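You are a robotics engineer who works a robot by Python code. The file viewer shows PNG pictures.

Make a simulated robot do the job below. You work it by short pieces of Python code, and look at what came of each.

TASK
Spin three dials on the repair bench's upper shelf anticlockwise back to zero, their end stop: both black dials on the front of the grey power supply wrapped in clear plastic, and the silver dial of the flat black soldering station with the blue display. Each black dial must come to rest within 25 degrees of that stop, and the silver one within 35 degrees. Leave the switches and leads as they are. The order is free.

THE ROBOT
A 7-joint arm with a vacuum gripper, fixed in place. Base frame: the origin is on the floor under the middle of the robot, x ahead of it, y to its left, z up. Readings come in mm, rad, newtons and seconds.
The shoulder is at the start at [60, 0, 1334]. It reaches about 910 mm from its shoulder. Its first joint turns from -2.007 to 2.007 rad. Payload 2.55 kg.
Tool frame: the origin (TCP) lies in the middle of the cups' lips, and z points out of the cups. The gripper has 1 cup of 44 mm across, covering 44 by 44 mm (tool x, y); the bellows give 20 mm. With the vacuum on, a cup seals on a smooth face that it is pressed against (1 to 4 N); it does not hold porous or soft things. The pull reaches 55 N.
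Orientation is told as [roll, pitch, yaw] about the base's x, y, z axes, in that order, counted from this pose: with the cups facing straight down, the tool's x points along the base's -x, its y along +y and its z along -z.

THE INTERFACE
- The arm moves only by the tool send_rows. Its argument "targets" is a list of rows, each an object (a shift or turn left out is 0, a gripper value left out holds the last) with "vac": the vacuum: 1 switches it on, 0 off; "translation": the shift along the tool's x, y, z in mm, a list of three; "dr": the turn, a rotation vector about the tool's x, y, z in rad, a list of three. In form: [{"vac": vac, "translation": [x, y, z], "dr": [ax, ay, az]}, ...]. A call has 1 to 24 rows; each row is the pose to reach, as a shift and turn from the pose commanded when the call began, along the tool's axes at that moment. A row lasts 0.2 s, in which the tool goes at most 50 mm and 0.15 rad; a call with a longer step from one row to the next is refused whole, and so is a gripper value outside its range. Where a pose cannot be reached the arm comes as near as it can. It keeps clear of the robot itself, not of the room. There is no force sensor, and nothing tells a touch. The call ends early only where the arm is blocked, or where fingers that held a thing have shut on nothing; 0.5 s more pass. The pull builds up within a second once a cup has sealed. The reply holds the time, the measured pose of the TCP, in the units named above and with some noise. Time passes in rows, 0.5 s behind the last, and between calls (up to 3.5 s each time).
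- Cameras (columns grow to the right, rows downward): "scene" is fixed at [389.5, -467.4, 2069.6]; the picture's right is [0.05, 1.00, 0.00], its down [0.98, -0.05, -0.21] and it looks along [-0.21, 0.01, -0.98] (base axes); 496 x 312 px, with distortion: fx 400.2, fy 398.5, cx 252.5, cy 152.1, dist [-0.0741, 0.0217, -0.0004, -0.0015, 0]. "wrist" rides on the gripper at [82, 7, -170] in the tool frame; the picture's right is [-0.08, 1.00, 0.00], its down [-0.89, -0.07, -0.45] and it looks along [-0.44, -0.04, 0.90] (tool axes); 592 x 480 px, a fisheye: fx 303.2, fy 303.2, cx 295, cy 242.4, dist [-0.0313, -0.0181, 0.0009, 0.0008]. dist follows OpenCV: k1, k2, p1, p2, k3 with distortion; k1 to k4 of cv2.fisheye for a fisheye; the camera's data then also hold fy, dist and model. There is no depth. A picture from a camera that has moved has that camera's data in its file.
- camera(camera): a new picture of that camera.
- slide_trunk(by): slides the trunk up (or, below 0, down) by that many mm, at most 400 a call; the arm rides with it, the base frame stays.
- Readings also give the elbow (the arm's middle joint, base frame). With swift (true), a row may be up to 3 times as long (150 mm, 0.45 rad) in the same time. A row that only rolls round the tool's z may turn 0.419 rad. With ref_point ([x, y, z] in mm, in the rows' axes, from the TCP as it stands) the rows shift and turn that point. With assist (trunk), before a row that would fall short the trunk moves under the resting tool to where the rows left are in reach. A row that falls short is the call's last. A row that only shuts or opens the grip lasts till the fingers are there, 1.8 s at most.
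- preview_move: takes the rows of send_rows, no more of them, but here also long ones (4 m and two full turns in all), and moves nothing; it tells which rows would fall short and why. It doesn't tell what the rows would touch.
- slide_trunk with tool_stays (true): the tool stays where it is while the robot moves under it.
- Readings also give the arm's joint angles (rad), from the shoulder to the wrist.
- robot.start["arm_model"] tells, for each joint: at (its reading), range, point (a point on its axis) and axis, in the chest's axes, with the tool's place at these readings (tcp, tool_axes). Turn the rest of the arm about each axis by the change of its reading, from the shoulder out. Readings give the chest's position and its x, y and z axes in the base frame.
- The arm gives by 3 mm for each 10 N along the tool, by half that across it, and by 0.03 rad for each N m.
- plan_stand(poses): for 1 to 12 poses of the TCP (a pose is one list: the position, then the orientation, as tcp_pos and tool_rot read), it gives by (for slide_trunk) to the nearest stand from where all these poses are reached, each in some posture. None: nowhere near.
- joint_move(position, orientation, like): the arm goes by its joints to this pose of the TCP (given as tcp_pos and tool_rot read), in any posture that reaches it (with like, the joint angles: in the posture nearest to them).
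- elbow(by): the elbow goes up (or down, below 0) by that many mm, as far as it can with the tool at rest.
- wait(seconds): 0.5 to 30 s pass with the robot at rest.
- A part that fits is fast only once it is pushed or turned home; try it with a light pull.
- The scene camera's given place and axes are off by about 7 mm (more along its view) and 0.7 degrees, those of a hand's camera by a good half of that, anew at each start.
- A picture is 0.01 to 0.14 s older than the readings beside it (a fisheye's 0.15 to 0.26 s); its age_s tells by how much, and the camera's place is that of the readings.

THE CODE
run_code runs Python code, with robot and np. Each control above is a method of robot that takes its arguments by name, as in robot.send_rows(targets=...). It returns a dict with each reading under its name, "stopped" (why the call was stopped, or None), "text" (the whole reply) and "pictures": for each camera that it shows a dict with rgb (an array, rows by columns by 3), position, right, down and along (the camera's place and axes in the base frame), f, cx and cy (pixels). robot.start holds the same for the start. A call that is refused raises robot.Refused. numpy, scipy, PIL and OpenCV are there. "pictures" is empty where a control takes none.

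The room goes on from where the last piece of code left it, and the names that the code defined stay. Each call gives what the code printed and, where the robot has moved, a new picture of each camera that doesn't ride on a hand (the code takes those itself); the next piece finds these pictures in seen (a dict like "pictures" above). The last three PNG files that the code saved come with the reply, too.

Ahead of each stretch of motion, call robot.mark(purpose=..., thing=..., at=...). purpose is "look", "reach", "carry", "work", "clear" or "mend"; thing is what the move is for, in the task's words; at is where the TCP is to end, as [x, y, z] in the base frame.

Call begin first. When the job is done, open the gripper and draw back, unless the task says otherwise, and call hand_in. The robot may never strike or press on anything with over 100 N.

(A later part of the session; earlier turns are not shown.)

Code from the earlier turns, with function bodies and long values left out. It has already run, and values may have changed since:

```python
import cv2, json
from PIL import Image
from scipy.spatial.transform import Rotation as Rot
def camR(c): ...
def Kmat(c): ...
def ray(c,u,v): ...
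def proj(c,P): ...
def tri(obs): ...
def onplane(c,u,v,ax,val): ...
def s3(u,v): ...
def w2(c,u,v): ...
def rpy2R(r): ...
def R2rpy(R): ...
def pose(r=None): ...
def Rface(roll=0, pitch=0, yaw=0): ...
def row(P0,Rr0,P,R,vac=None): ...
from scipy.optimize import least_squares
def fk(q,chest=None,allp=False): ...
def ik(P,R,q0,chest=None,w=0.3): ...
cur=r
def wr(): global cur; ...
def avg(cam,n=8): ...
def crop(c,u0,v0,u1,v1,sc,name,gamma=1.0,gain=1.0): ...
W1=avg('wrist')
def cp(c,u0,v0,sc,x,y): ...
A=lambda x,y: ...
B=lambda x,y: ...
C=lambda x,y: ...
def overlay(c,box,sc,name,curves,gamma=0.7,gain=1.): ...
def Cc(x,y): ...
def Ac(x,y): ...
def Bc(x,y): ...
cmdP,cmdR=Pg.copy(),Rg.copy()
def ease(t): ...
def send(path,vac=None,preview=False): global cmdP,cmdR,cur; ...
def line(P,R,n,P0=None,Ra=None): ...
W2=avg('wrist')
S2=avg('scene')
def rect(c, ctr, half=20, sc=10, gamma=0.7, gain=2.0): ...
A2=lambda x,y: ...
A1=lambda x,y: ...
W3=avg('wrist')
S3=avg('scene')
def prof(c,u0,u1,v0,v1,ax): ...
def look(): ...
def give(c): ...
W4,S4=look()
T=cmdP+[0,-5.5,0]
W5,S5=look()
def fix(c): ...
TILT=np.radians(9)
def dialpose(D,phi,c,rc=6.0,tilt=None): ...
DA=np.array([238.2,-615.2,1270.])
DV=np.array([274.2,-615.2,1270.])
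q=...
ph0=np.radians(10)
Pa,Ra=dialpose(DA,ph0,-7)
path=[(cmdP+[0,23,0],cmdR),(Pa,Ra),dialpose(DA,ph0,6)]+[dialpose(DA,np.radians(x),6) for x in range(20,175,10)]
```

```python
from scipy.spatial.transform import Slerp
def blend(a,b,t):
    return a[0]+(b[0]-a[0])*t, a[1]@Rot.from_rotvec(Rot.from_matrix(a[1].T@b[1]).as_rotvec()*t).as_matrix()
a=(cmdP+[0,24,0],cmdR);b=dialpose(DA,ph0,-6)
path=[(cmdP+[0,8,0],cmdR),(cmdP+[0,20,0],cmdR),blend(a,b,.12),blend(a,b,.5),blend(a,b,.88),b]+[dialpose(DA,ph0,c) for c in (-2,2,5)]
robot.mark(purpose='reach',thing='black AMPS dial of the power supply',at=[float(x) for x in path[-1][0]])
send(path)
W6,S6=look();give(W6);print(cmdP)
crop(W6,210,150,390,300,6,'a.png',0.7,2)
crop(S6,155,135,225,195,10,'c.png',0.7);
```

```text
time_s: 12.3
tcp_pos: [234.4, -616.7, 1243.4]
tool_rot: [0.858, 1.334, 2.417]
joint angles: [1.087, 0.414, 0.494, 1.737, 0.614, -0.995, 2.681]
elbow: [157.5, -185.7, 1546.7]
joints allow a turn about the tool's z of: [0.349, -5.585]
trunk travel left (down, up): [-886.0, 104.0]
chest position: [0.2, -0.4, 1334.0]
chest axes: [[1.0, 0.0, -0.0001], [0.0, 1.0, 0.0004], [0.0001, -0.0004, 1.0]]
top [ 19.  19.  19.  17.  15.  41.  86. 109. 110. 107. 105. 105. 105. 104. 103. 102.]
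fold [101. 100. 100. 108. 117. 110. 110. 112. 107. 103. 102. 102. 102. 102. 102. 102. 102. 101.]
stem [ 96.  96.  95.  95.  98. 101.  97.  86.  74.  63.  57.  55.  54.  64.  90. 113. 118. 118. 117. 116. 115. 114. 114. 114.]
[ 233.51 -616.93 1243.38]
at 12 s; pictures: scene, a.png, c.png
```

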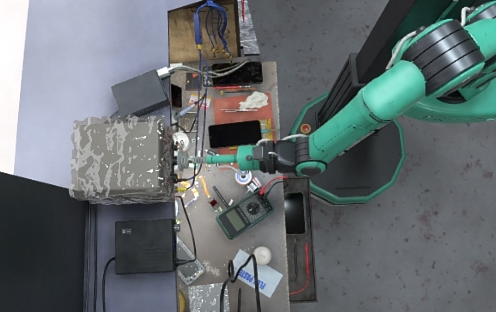

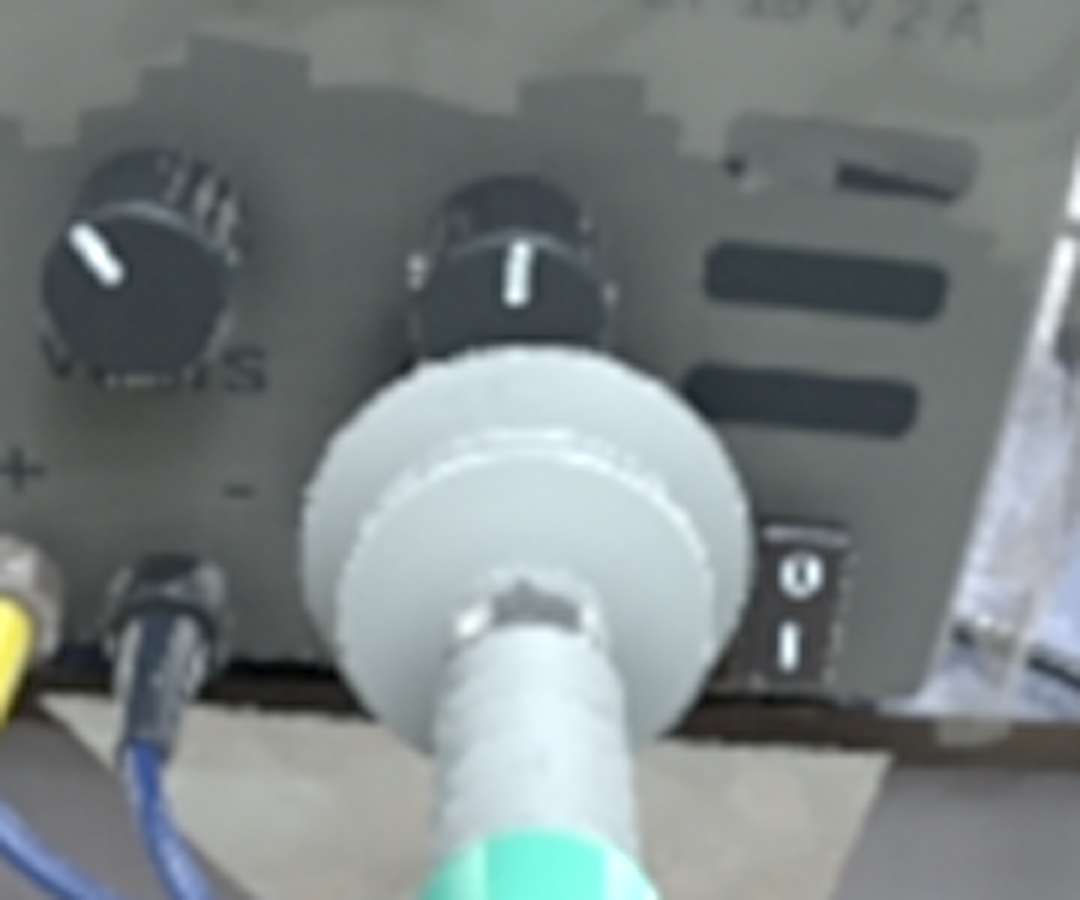

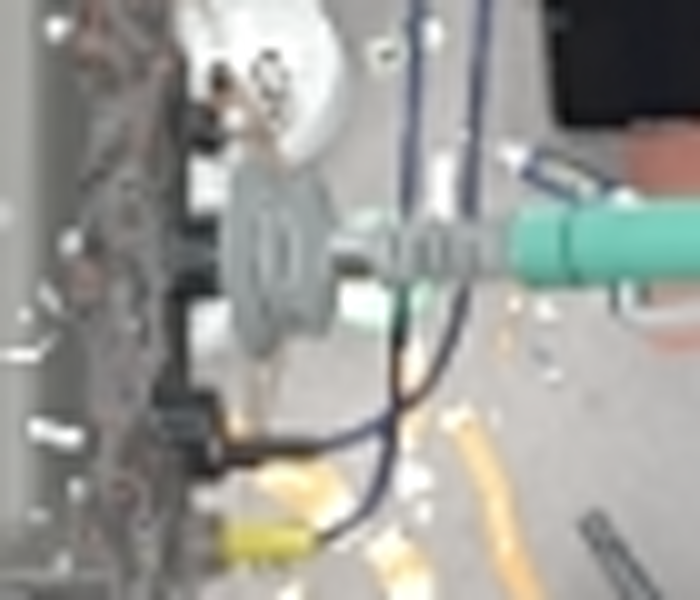

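```python
Image.fromarray(np.hstack([crop(c,252,170,346,295,7,None,0.7,1.6) for c in (W3,W6)])).save('a.png')
Image.fromarray(np.hstack([rect(W6,D,half=16,sc=14,gain=3) for D in (DV,DA)])).save('b.png')
a_=crop(W3,252,195,346,295,10,None,0.7,1.6).mean(2);b_=crop(W6,252,195,346,295,10,None,0.7,1.6).mean(2)
Image.fromarray(np.dstack([a_,b_,b_]).astype(np.uint8)).save('c.png')
```

```text
at 12 s; pictures: a.png, b.png, c.png
```

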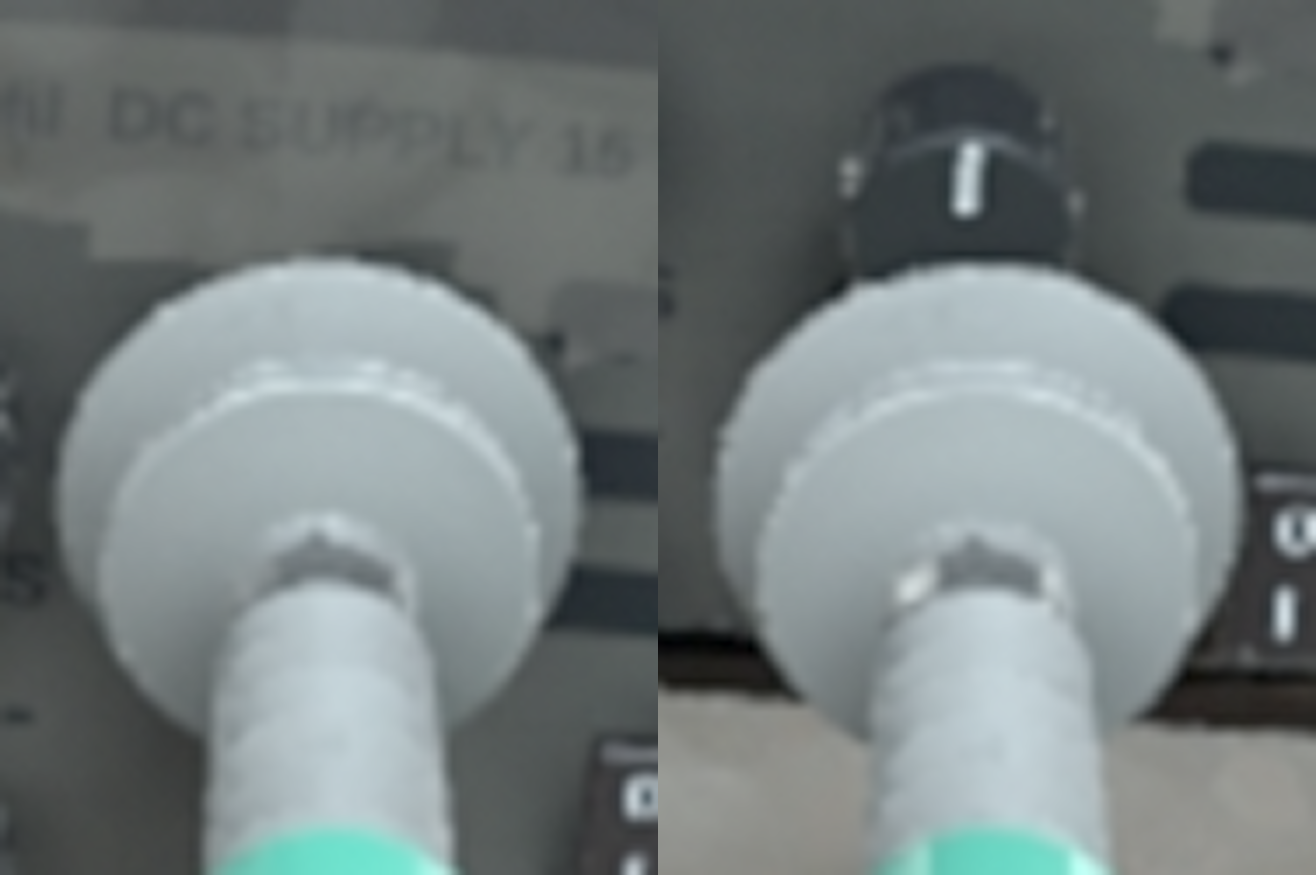

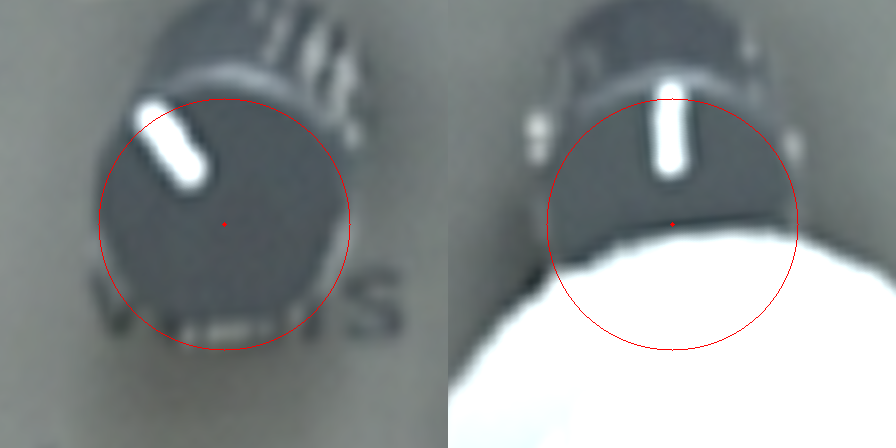

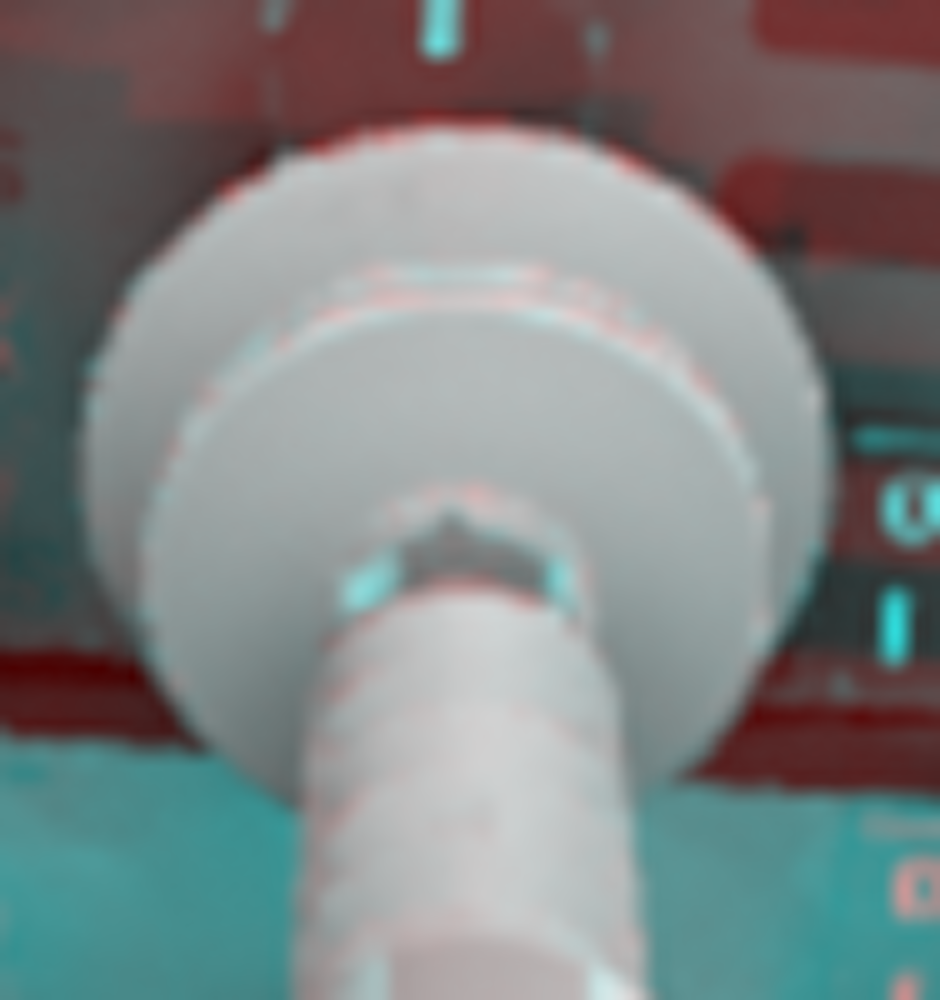

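```python
DA=np.array([238.2,-617.3,1269.5]);DV=np.array([274.4,-617.3,1269.5]);RC=5.6
def sweep(D,p0,p1,c,rc=None,step=0.135):
    rc=RC if rc is None else rc
    tot=abs(p1-p0); n=int(np.ceil(tot/step))+1
    v=np.ones(n);v[0]=v[-1]=.5; t=np.cumsum(v)/v.sum()
    return [dialpose(D,p0+(p1-p0)*x,c,rc) for x in t]
ph1=np.radians(60)
path=[dialpose(DA,ph0,5.5,RC),dialpose(DA,ph0,7,RC)]+sweep(DA,ph0,ph1,7)
robot.mark(purpose='work',thing='black AMPS dial of the power supply',at=[float(x) for x in path[-1][0]])
send(path)
W7,S7=look();give(W7);print(cmdP)
crop(W7,210,130,390,300,6,'a.png',0.7,2)
Image.fromarray(np.hstack([rect(W7,D,half=16,sc=14,gain=3) for D in (DV,DA)])).save('b.png')
```

```text
time_s: 14.9
tcp_pos: [215.0, -620.6, 1256.1]
tool_rot: [1.481, 0.515, 2.964]
joint angles: [1.072, 0.501, 0.4, 1.759, 0.716, -1.114, 1.777]
elbow: [164.1, -192.8, 1543.6]
joints allow a turn about the tool's z of: [1.222, -4.712]
trunk travel left (down, up): [-886.0, 104.0]
chest position: [0.2, -0.1, 1334.0]
chest axes: [[1.0, 0.0, -0.0001], [0.0, 1.0, 0.0003], [0.0001, -0.0003, 1.0]]
top [66. 71. 57. 37. 34. 61. 87. 98. 97. 95. 94. 94. 93. 92. 91. 90.]
fold [ 89.  88.  87.  88.  89.  89.  87.  83.  88. 102. 103.  94.  91.  91.  92.  92.  92.  92.]
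stem [89. 89. 88. 87. 86. 86. 89. 87. 81. 76. 74. 73. 75. 81. 84. 84. 85. 88. 91. 90. 90. 91. 91. 92.]
[ 214.87 -621.01 1256.03]
at 15 s; pictures: scene, a.png, b.png
```

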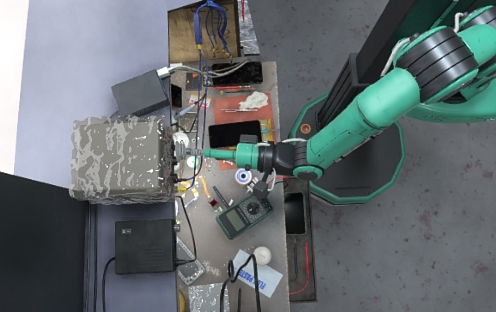

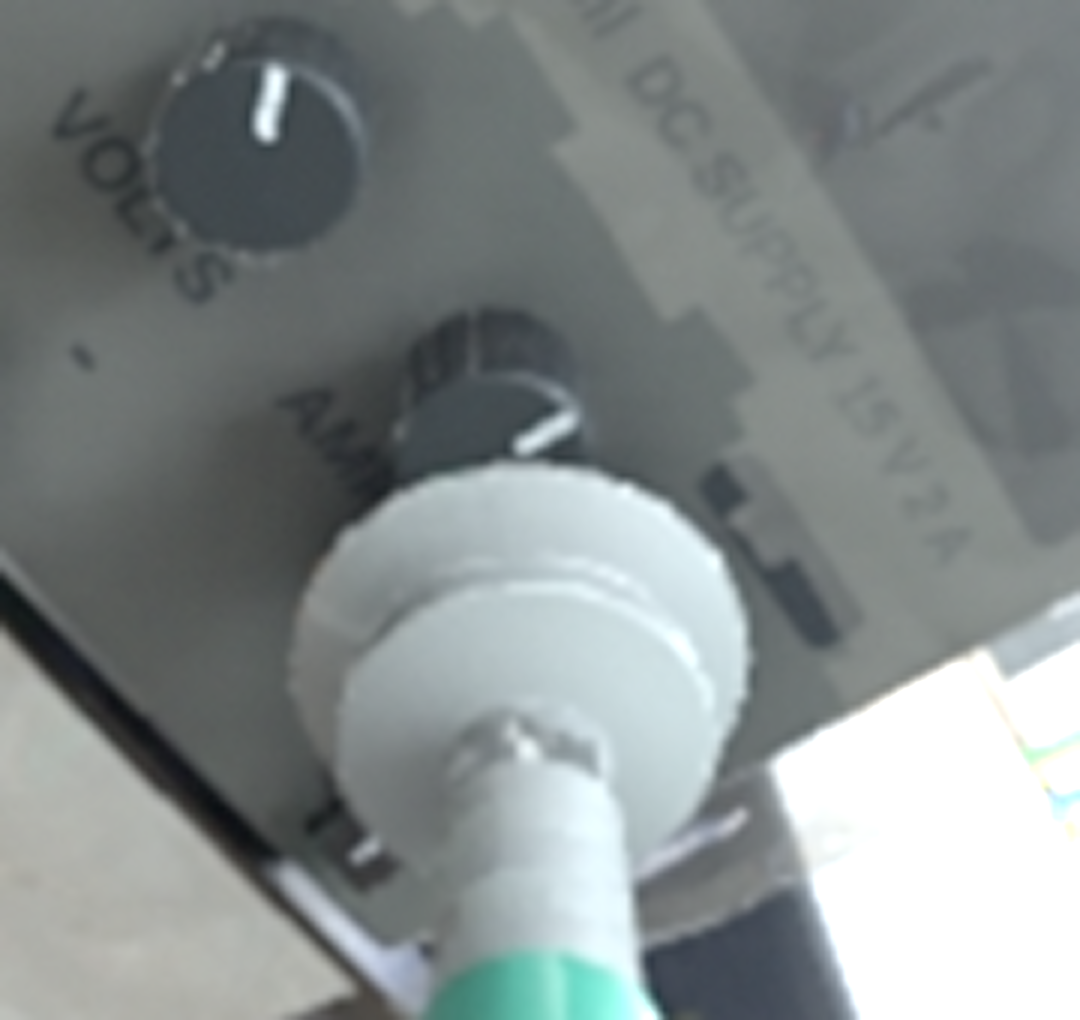

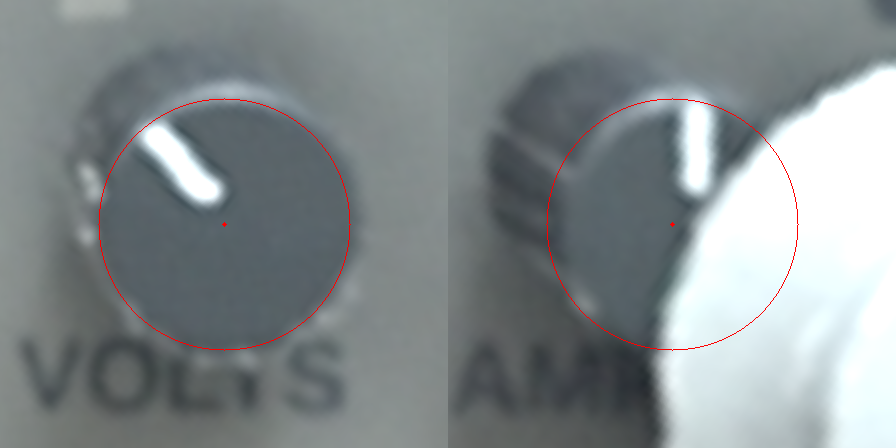

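```python
Image.fromarray(np.hstack([crop(c,252,175,346,295,8,None,1.0,2.0) for c in (W3,W7)])).save('a.png')
a_=crop(W3,252,195,346,295,10,None,0.7,1.6).mean(2);b_=crop(W7,252,195,346,295,10,None,0.7,1.8).mean(2)
Image.fromarray(np.dstack([a_,b_,b_]).astype(np.uint8)).save('c.png')
Image.fromarray(np.vstack([np.hstack([crop(c,162,135,217,175,13,None,0.8) for c in cs]) for cs in ((S2,S5),(S6,S7))])).save('b.png')
for c in (W2,W3,W4,W5,W6,W7): print(c['tcp'], c['position']-c['R']@[82.5,7,-170])
```

```text
[ 238.5 -599.6 1269.9] [ 238.52 -599.66 1270.32]
[ 237.2 -620.3 1269.3] [ 238.7  -620.63 1269.95]
[ 239.5 -626.5 1269.6] [ 238.88 -627.46 1269.3 ]
[ 238.  -631.6 1269.2] [ 238.61 -630.89 1269.52]
[ 234.4 -616.7 1243.4] [ 235.37 -618.19 1243.78]
[ 215.  -620.6 1256.1] [ 214.5  -619.28 1256.83]
at 15 s; pictures: a.png, c.png, b.png
```

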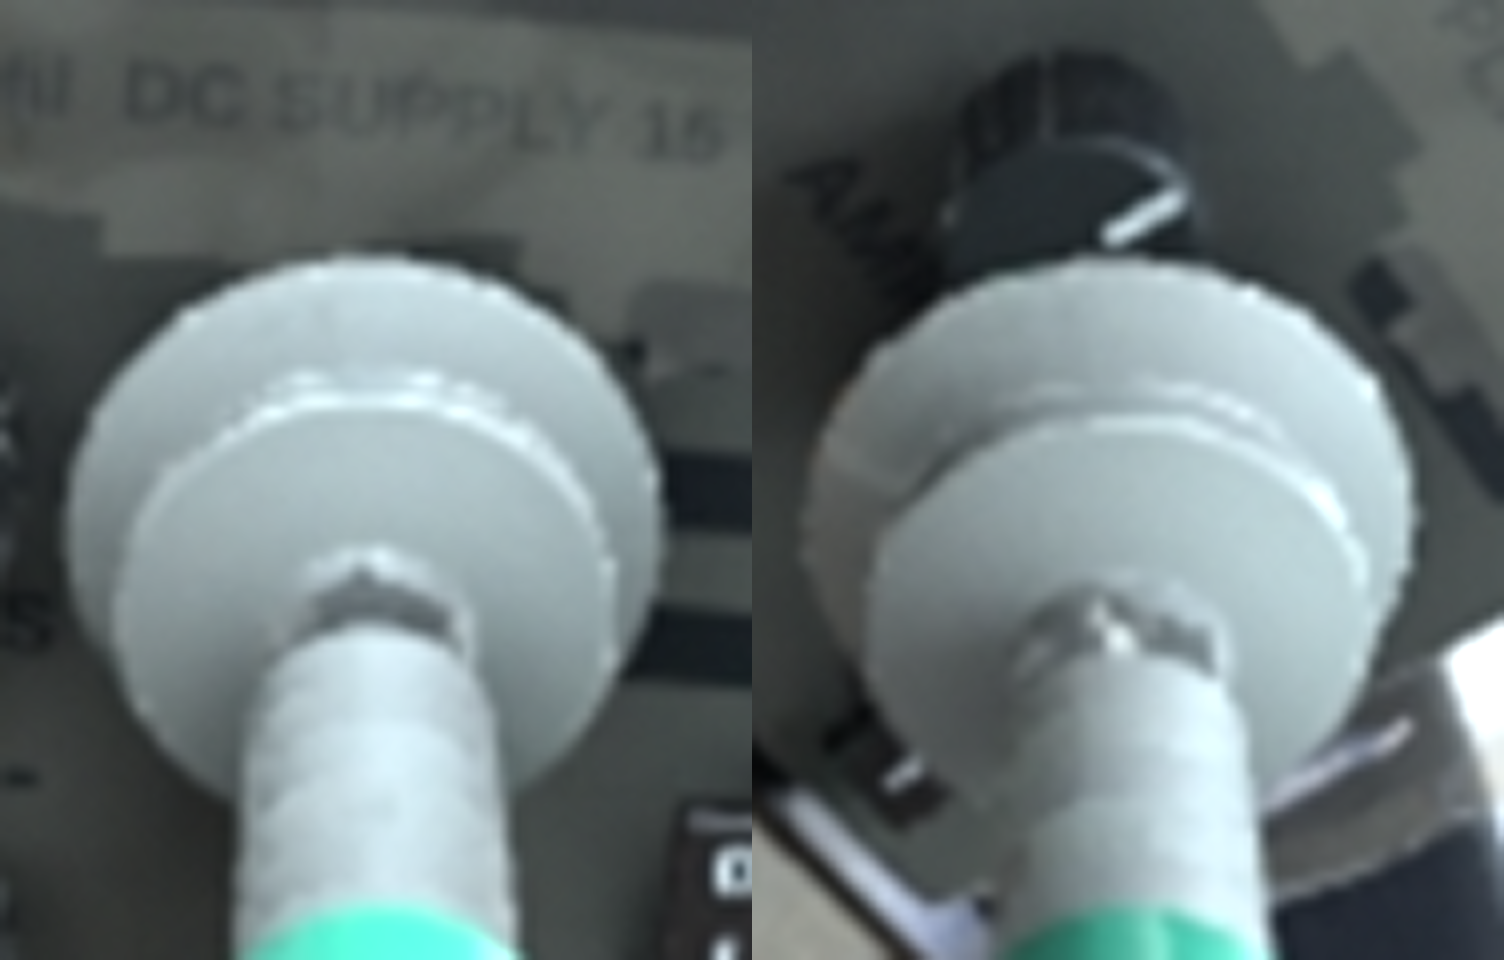

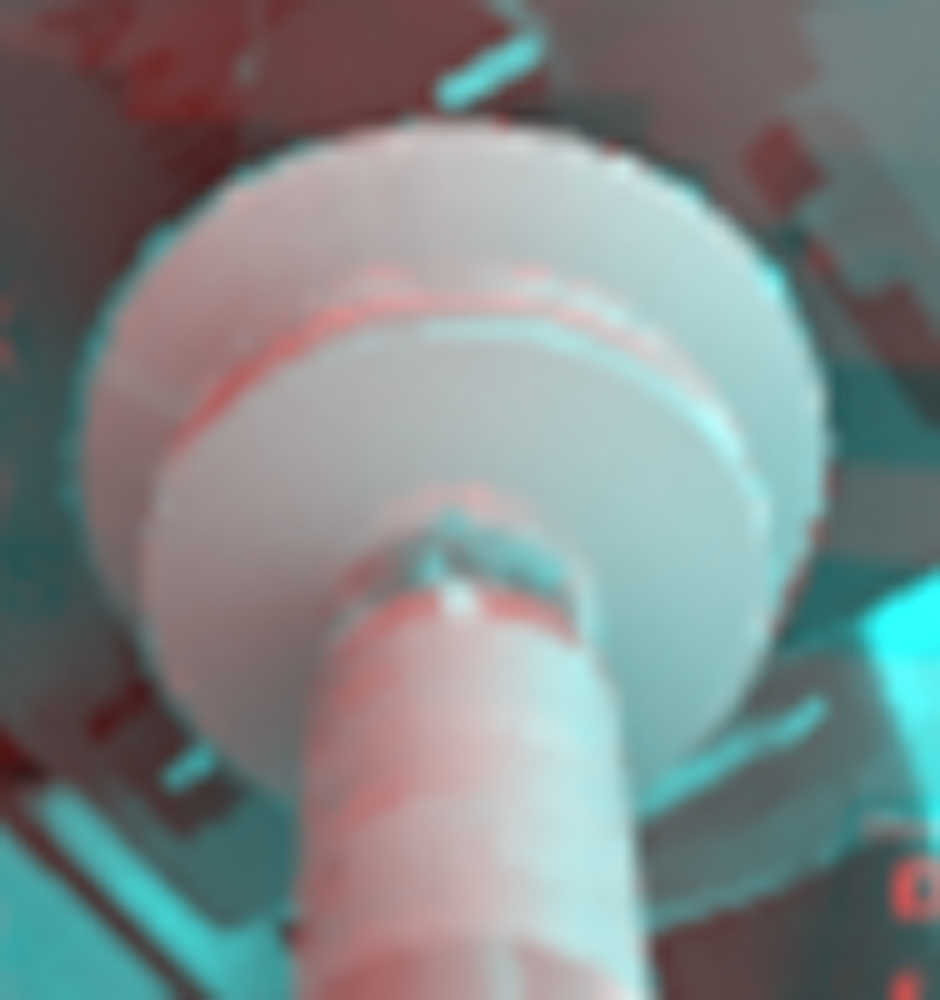

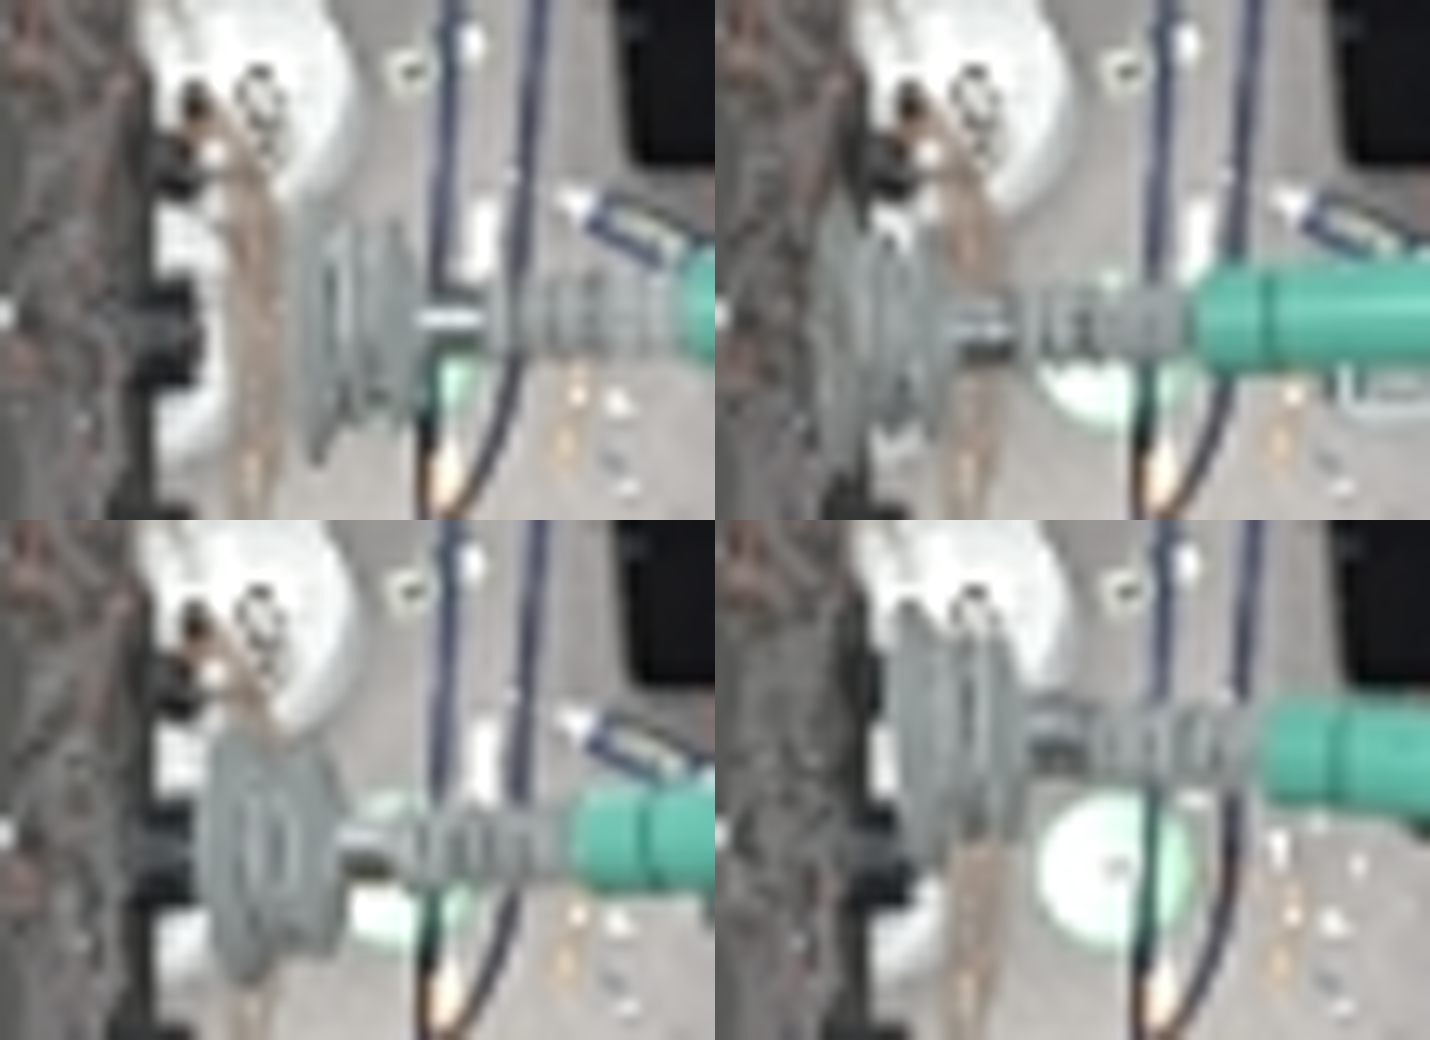

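```python
def Rphi(deg): return Rface(-np.radians(deg))
XM=256.0
p1=dialpose(DA,ph1,1,RC);p2=dialpose(DA,ph1,-7,RC)
Ps=np.array([218,-605,1259.]);Pe=np.array([XM,-606,1301.])
path=[p1,(p2[0],blend(p2,(Ps,Rphi(60)),.25)[1]),(Ps,Rphi(60))]
v=np.array([.5,1,1,1,1,1,1,1,.5]);ts=np.cumsum(v)/v.sum()
for t in ts: path.append((Ps+(Pe-Ps)*t,Rphi(60+165*t)))
for P in ([XM,-614,1301],[XM,-622,1300.5],[XM,-624,1298],[XM,-624,1294],[XM,-624,1291],[XM,-624,1290]): path.append((np.array(P,float),Rphi(225)))
print(send(path,preview=True))
robot.mark(purpose='reach',thing='both black dials of the power supply',at=[float(x) for x in path[-1][0]])
send(path)
W8,S8=look();give(W8);print(cmdP)
crop(W8,210,140,390,300,6,'a.png',0.7,2)
Image.fromarray(np.hstack([rect(W8,D,half=16,sc=14,gain=3) for D in (DV,DA)])).save('b.png')
crop(S8,155,140,225,200,10,'c.png',0.7);
```

```text
every row is in reach
Traceback (most recent call last):
  File "code23", line 12, in <module>
    send(path)
    ~~~~^^^^^^
  File "code11", line 16, in send
    r=robot.send_rows(targets=rows);cur=r
Refused: row 4 steps farther than a row can; nothing moved
at 15 s; pictures: scene
```

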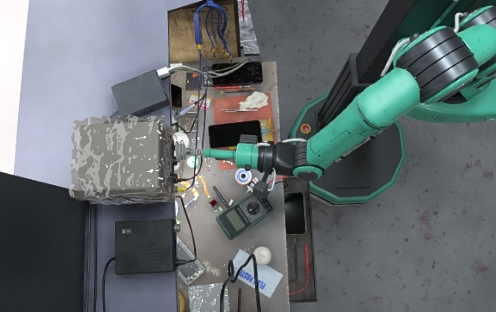

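```python
from scipy.interpolate import PchipInterpolator
def maxstep(path):
    pp=[(cmdP,cmdR)]+list(path)
    return max(np.linalg.norm(b[0]-a[0]) for a,b in zip(pp,pp[1:])),max(Rot.from_matrix(a[1].T@b[1]).magnitude() for a,b in zip(pp,pp[1:]))
kn=[0,1,2,4,14,19,23,24]
kp=np.array([cmdP,p1[0],p2[0],[219,-605,1261],[XM,-607,1301],[XM,-624,1300.5],[XM,-624,1291],[XM,-624,1290]])
fP=PchipInterpolator(kn,kp)
v=np.r_[0,0,.5,np.ones(16),.5,0,0,0,0];tr=np.cumsum(v)/v.sum()
path=[]
for i in range(1,25):
    tl=TILT*(1-ease(np.clip((i-1)/12,0,1)));ph=np.radians(60+140*tr[i-1])
    path.append((fP(i),Rot.from_euler('y',ph).as_matrix()@Rface(0,tl)))
print(maxstep(path),send(path,preview=True),np.abs(path[-1][1]-Rphi(200)).max())
robot.mark(purpose='reach',thing='both black dials of the power supply',at=[float(x) for x in path[-1][0]])
send(path)
W8,S8=look();give(W8);print(cmdP)
crop(W8,210,140,390,300,6,'a.png',0.7,2)
Image.fromarray(np.hstack([rect(W8,D,half=16,sc=14,gain=3) for D in (DV,DA)])).save('b.png')
crop(S8,155,140,225,200,10,'c.png',0.7);
```

```text
(np.float64(8.000000000000021), 0.1450411933581308) every row is in reach 0.0
time_s: 20.0
tcp_pos: [255.9, -622.8, 1290.7]
tool_rot: [-1.571, -1.227, 0.004]
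joint angles: [1.061, 0.52, 0.302, 1.815, 0.564, -1.136, -0.606]
elbow: [166.3, -190.1, 1549.0]
joints allow a turn about the tool's z of: [3.665, -2.269]
trunk travel left (down, up): [-886.0, 104.0]
chest position: [0.2, -0.5, 1333.8]
chest axes: [[1.0, 0.0, 0.0], [0.0, 1.0, 0.0001], [0.0, -0.0001, 1.0]]
top [23. 23. 23. 23. 23. 23. 23. 23. 24. 27. 29. 29. 29. 28. 28. 27.]
fold [26. 26. 26. 25. 26. 30. 34. 40. 45. 47. 48. 48. 48. 48. 47. 47. 47. 47.]
stem [42. 41. 41. 40. 39. 36. 34. 33. 34. 34. 33. 30. 29. 33. 36. 38. 38. 38. 39. 39. 38. 36. 34. 34.]
[ 256. -624. 1290.]
at 20 s; pictures: scene, a.png, b.png, c.png
```

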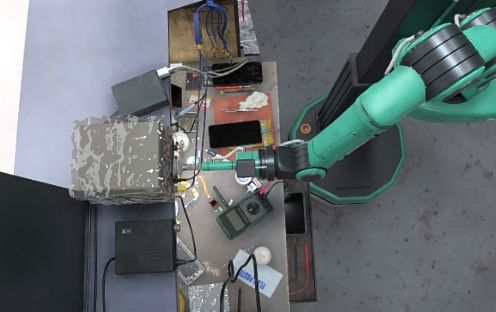

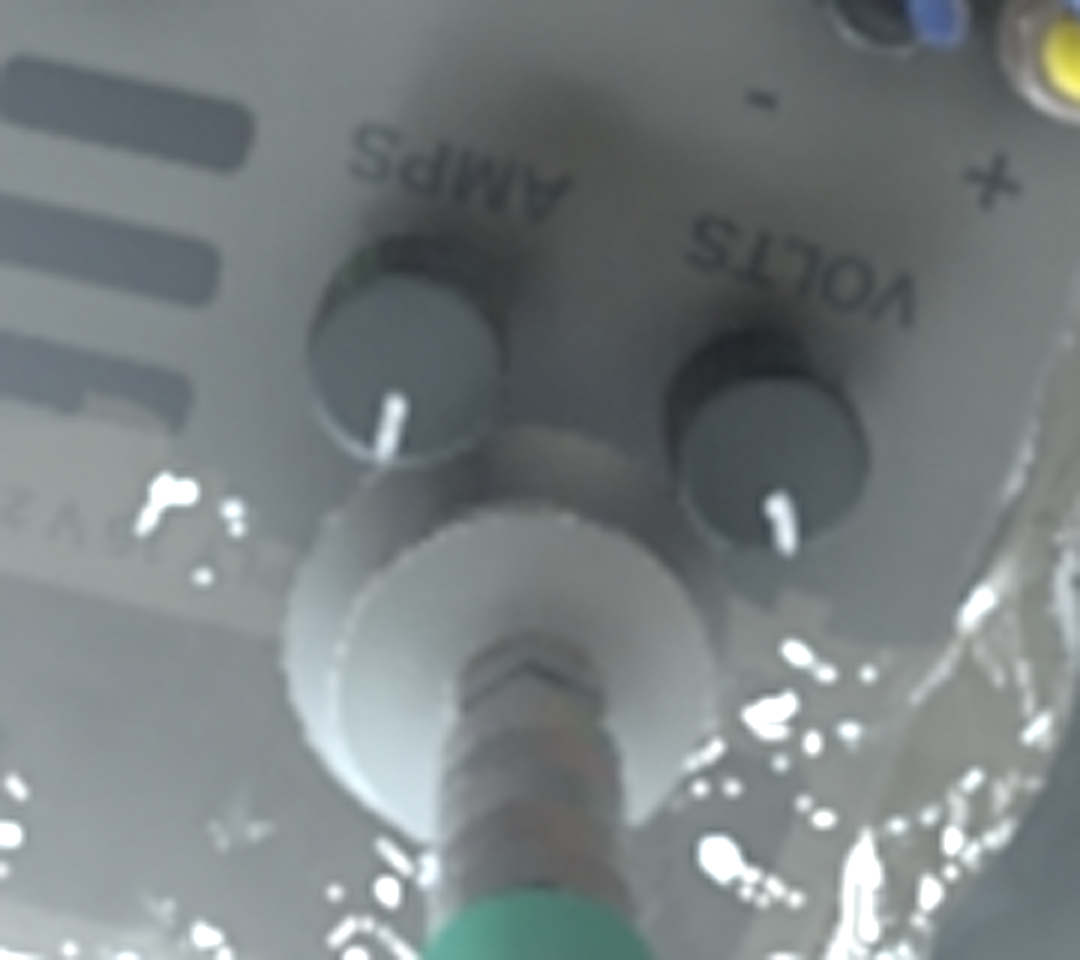

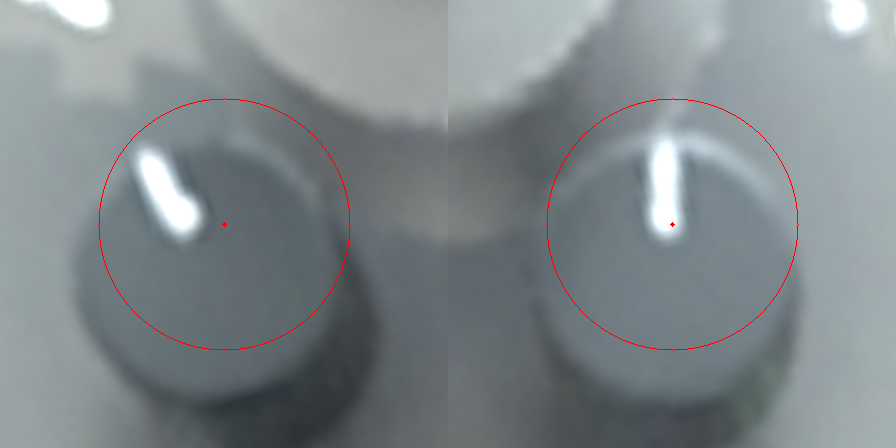

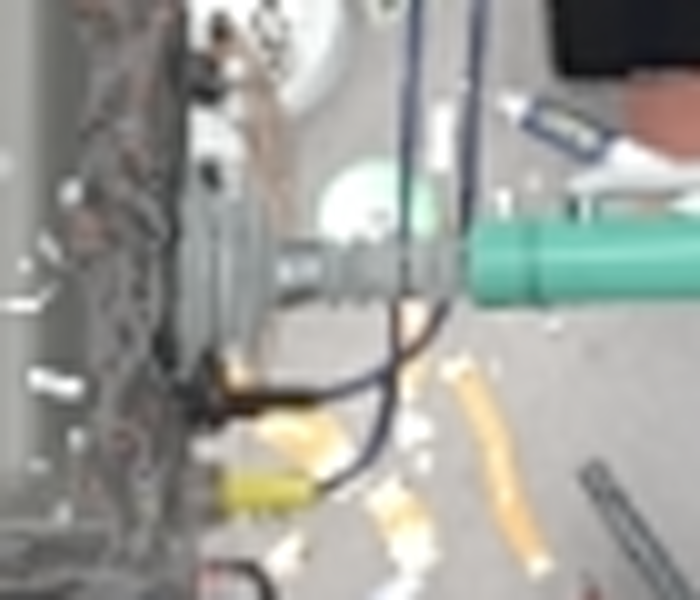

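```python
def rollpath(P1,ph0,ph1,step=8.0,nP=2):
    n=int(np.ceil(abs(ph1-ph0)/step))+1
    v=np.ones(n);v[0]=v[-1]=.5;t=np.cumsum(v)/v.sum()
    return [(cmdP+(np.array(P1)-cmdP)*min(1,(i+1)/nP),Rphi(ph0+(ph1-ph0)*x)) for i,x in enumerate(t)]
DVp=np.array([274.4,-614.2,1267.9]);DAp=np.array([238.6,-614.2,1267.9])
path=rollpath([XM,-624,1288.5],200,160)
robot.mark(purpose='work',thing='both black dials of the power supply',at=[float(x) for x in path[-1][0]])
send(path)
W9,S9=look();print(cmdP)
crop(W9,210,140,390,300,6,'a.png',0.7,2)
Image.fromarray(np.hstack([rect(W9,D,half=16,sc=14,gain=3) for D in (DVp,DAp)])).save('b.png')
```

```text
time_s: 21.5
tcp_pos: [255.6, -623.0, 1290.2]
tool_rot: [1.574, -1.221, 3.141]
joint angles: [1.061, 0.499, 0.349, 1.789, 0.565, -1.134, 0.087]
elbow: [169.4, -188.9, 1550.1]
joints allow a turn about the tool's z of: [2.967, -2.967]
trunk travel left (down, up): [-886.0, 104.0]
chest position: [0.1, -0.1, 1333.8]
chest axes: [[1.0, 0.0001, 0.0001], [-0.0001, 1.0, -0.0002], [-0.0001, 0.0002, 1.0]]
[ 256.  -624.  1288.5]
at 21 s; pictures: scene, a.png, b.png
```

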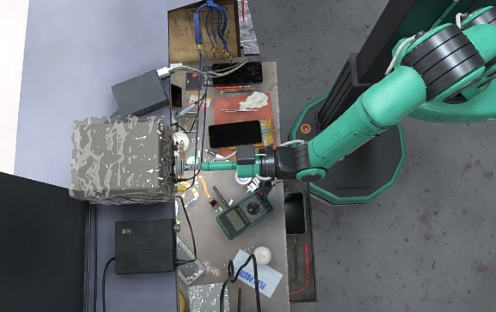

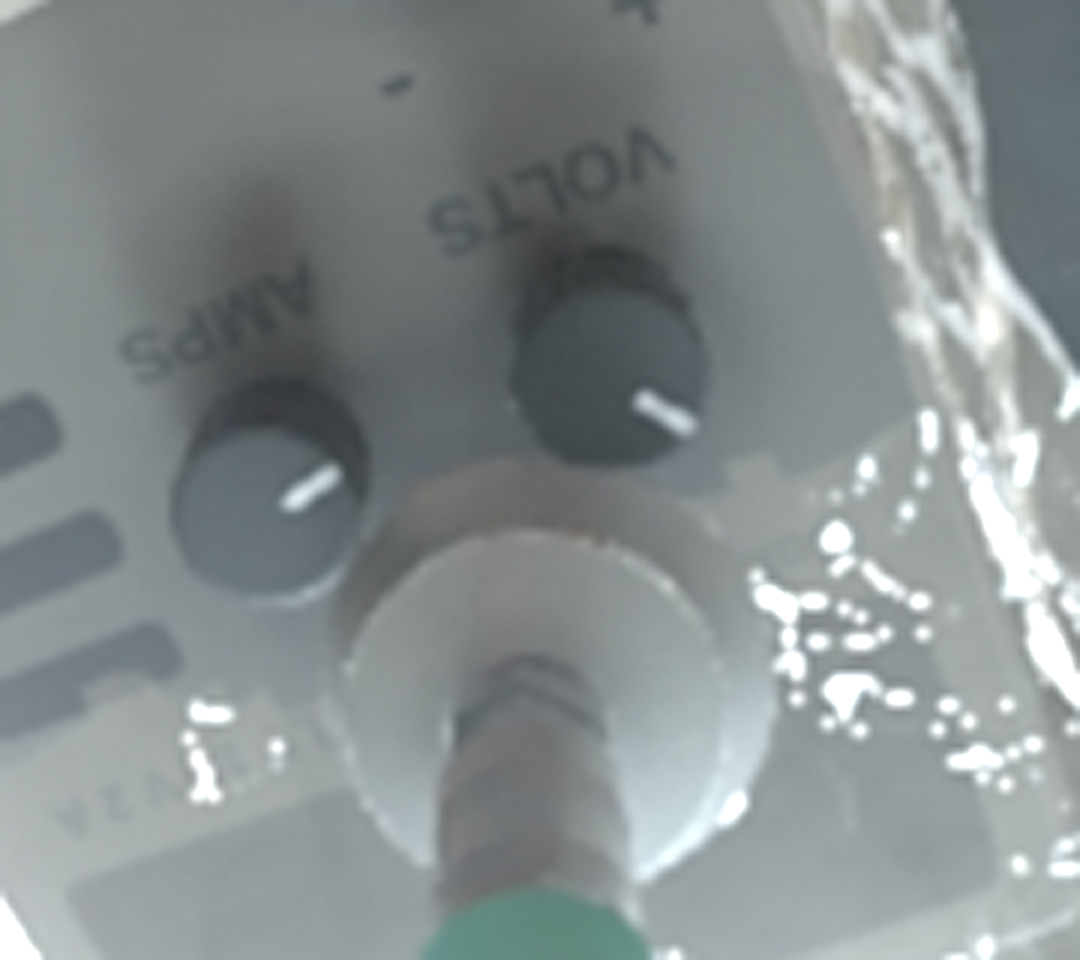

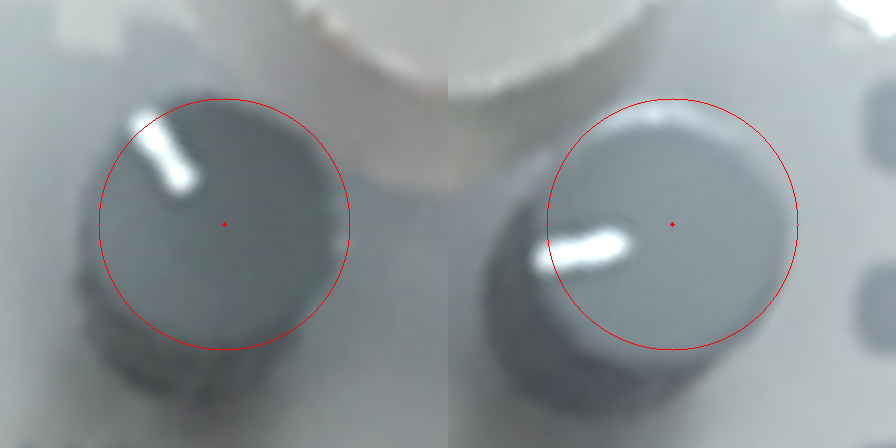

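```python
def pointer(c,D,half=12,sc=10,rmax=10.5):
    n=int(2*half*sc); a=(np.arange(n)+.5)/sc-half
    X,Z=np.meshgrid(D[0]-a,D[2]-a)
    uv=proj(fix(c),np.c_[X.ravel(),np.full(n*n,D[1]),Z.ravel()]).reshape(n,n,2).astype(np.float32)
    g=cv2.remap(c['rgbf'].mean(2).astype(np.float32),uv[...,0],uv[...,1],cv2.INTER_CUBIC)
    xx,yy=np.meshgrid(a,a);rr=np.hypot(xx,yy)
    inner=np.where(rr<6,g,0);pk=np.unravel_index(inner.argmax(),g.shape);bg=np.median(g[rr<6])
    m=((g>(bg+g[pk])/2)&(rr<rmax)).astype(np.uint8);_,lab=cv2.connectedComponents(m);m=lab==lab[pk]
    pts=np.c_[xx[m],yy[m]];mu=pts.mean(0);d=np.linalg.svd(pts-mu,full_matrices=False)[2][0];d*=np.sign(d@mu)
    return round(float(np.degrees(np.arctan2(d[0],-d[1]))),1),mu.round(1)
path=rollpath([XM+0.7,-624,1288.8],160,136)
robot.mark(purpose='work',thing='both black dials of the power supply',at=[float(x) for x in path[-1][0]])
send(path)
W10,S10=look();print(cmdP)
for c in (W8,W9,W10): print(pointer(c,DVp),pointer(c,DAp))
crop(W10,210,140,390,300,6,'a.png',0.7,2)
Image.fromarray(np.hstack([rect(W10,D,half=16,sc=14,gain=3) for D in (DVp,DAp)])).save('b.png')
```

```text
time_s: 22.8
tcp_pos: [254.5, -622.4, 1288.7]
tool_rot: [1.566, -0.801, -3.136]
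joint angles: [1.061, 0.506, 0.33, 1.805, 0.565, -1.136, 0.51]
elbow: [167.2, -190.4, 1549.5]
joints allow a turn about the tool's z of: [2.443, -3.491]
trunk travel left (down, up): [-886.0, 104.0]
chest position: [-0.4, -0.3, 1334.9]
chest axes: [[1.0, 0.0, 0.0004], [0.0, 1.0, 0.0002], [-0.0004, -0.0002, 1.0]]
[ 256.7 -624.  1288.8]
(-32.0, array([-3.2, -2.6])) (0.1, array([-0. , -3.1]))
(-34.0, array([-4.5, -5.3])) (-101.3, array([-6.2,  1.9]))
(-39.4, array([-3.9, -3.9])) (-116.2, array([-3.9,  3. ]))
at 23 s; pictures: scene, a.png, b.png
```

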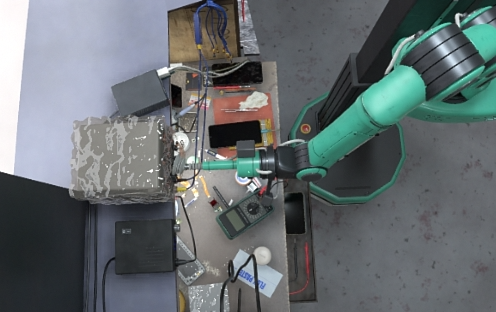

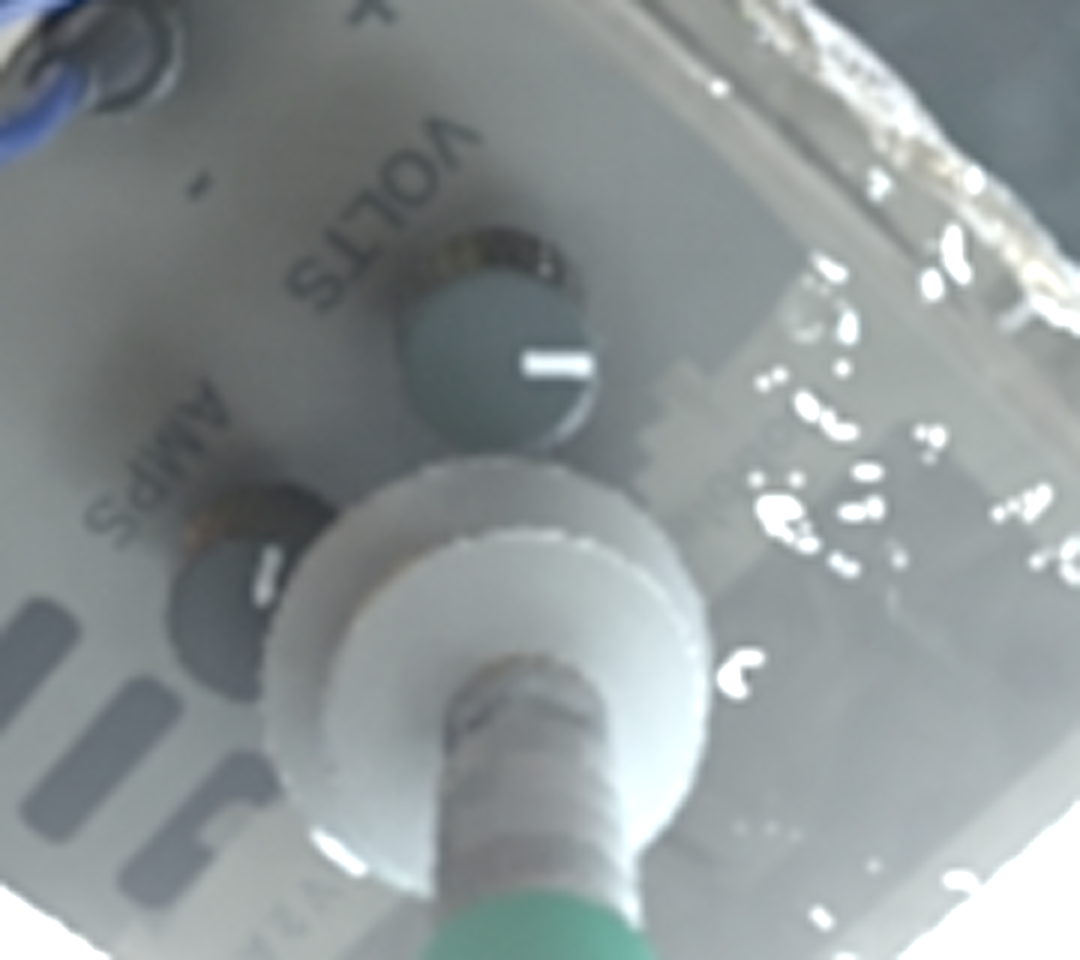

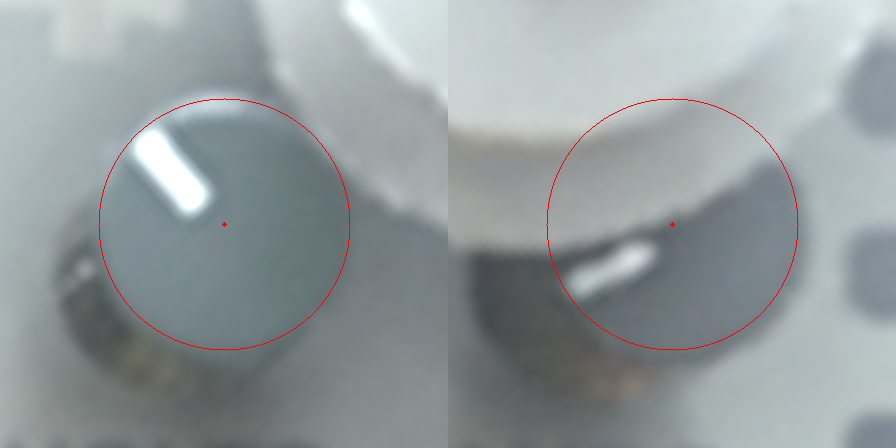

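```python
def px(u0,v0,sc,**k): return {n:(u0+(x+.5)/sc-.5,v0+(y+.5)/sc-.5) for n,(x,y) in k.items()}
def oldfix(c): c=dict(c);c['cx']=296.3;return c
OB=[(W1,px(215,130,8,volts=(283,325),amps=(589,340),plus=(173,522),minus=(366,542),O=(849,604),b3r=(943,460),b2r=(958,345),b2l=(750,335),b3l=(738,443))),
(W2,px(190,170,6,volts=(315,342),plus=(210,509),minus=(405,529),O=(902,596),b3r=(1003,445),b2r=(1022,339))),
(W3,px(190,190,6,volts=(286,303),plus=(176,469),minus=(387,493),O=(927,562),b3r=(1031,398),b2r=(1055,287))),
(W6,px(210,150,6,volts=(134,298),plus=(20,468),minus=(238,490),O=(801,575),b3r=(916,407),b2r=(945,290),b2l=(705,272))),
(W7,px(210,130,6,volts=(257,157),amps=(490,453),minus=(82,357))),
(W8,px(210,140,6,volts=(773,464),amps=(405,368),plus=(991,181),minus=(762,99),b3l=(254,137),b2l=(220,272))),
(W9,px(210,140,6,volts=(609,376),amps=(266,513),minus=(396,85),b3l=(60,420),b2l=(120,538))),
(W10,px(210,140,6,volts=(497,360),minus=(200,186),b3l=(67,612),b2l=(168,688)))]
for i,d in ((0,[-.33,0,.1]),(1,[.45,0,.67]),(2,[-.55,0,1.55])): OB[i][1]['silver']=tuple(proj(oldfix(OB[i][0]),np.array([373.5,-614,1225.5])+d)[0])
# nominal camera in tool
Rtc=Rot.from_matrix([c['R'].T@camR(c) for c,_ in OB]).mean().as_matrix()
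ptc=np.mean([c['R'].T@(c['position']-c['tcp']) for c,_ in OB],0);print(ptc)
def prior(c):
    Rc=Rot.from_matrix(camR(c)).as_matrix()@Rtc.T;R=Rot.from_matrix([Rc,c['R']]).mean().as_matrix()
    return (c['tcp']+c['position']-R@ptc)/2,R
def mkcam(c,P,R,e):
    c=dict(c);Rc=R@Rtc@Rot.from_rotvec(e[3:6]).as_matrix();c['position']=P+R@(ptc+e[:3]);c['right'],c['down'],c['along']=Rc.T;c['cx']=295.;c['cy']=242.4;c['P']=P;c['RR']=R;return c
init=dict(volts=[274,-615,1269],amps=[238,-615,1269],plus=[290,-629,1239],minus=[265,-629,1238],O=[201,-625,1235],b3r=[190,-629,1255],b2r=[190,-629,1269],b2l=[217,-629,1269],b3l=[217,-629,1255],silver=[373,-614,1225])
def BA():
    names=list(init);n=len(OB)
    def unpack(x):
        e=x[:6];cs=[]
        for i,(c,_) in enumerate(OB):
            P,R=prior(c);d=x[7+6*i:13+6*i];cs.append(mkcam(c,P+d[:3],R@Rot.from_rotvec(d[3:]).as_matrix(),e))
        return e,cs,dict(zip(names,x[7+6*n:].reshape(-1,3)))
    th=np.linspace(0,2*np.pi,200)
    def f(x):
        e,cs,pts=unpack(x);r=[e[:3]/2.5,e[3:]/0.005]
        d=x[7:7+6*n].reshape(n,6);r+=[d[:,:3].ravel()/0.55,d[:,3:].ravel()/0.002]
        for c,(_,o) in zip(cs,OB): r.append((proj(c,[pts[k] for k in o])-np.array(list(o.values()))).ravel()/0.45)
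        uv=proj(mkcam(W3,np.zeros(3),np.eye(3),e),np.c_[x[6]*np.cos(th),x[6]*np.sin(th),0*th-.7])
        r.append(np.array([uv[:,0].min()-259.8,uv[:,0].max()-334.3,uv[:,1].min()-206.8])/0.4)
        return np.concatenate(r)
    x0=np.r_[np.zeros(6),23,np.zeros(6*n),np.ravel(list(init.values()))]
    o=least_squares(f,x0,x_scale='jac');e,cs,pts=unpack(o.x)
    sd=np.sqrt(np.diag(np.linalg.inv(o.jac.T@o.jac)))
    print('cost',o.cost,len(o.fun)-len(x0),'cam',e[:3],e[3:]*1000,'r',o.x[6])
    for k,s_ in zip(names,sd[7+6*n:].reshape(-1,3)): print(k,pts[k].round(1),s_.round(1))
    for c in cs: print(c['P'].round(1),c['tcp'])
    return e,cs,pts,o.x[6]
E,CS,PTS,RL=BA()
```

```text
Traceback (most recent call last):
  File "code27", line 14, in <module>
    Rtc=Rot.from_matrix([c['R'].T@camR(c) for c,_ in OB]).mean().as_matrix()
                         ~^^^^^
KeyError: 'R'
at 23 s; pictures: none, as the robot has not moved
```

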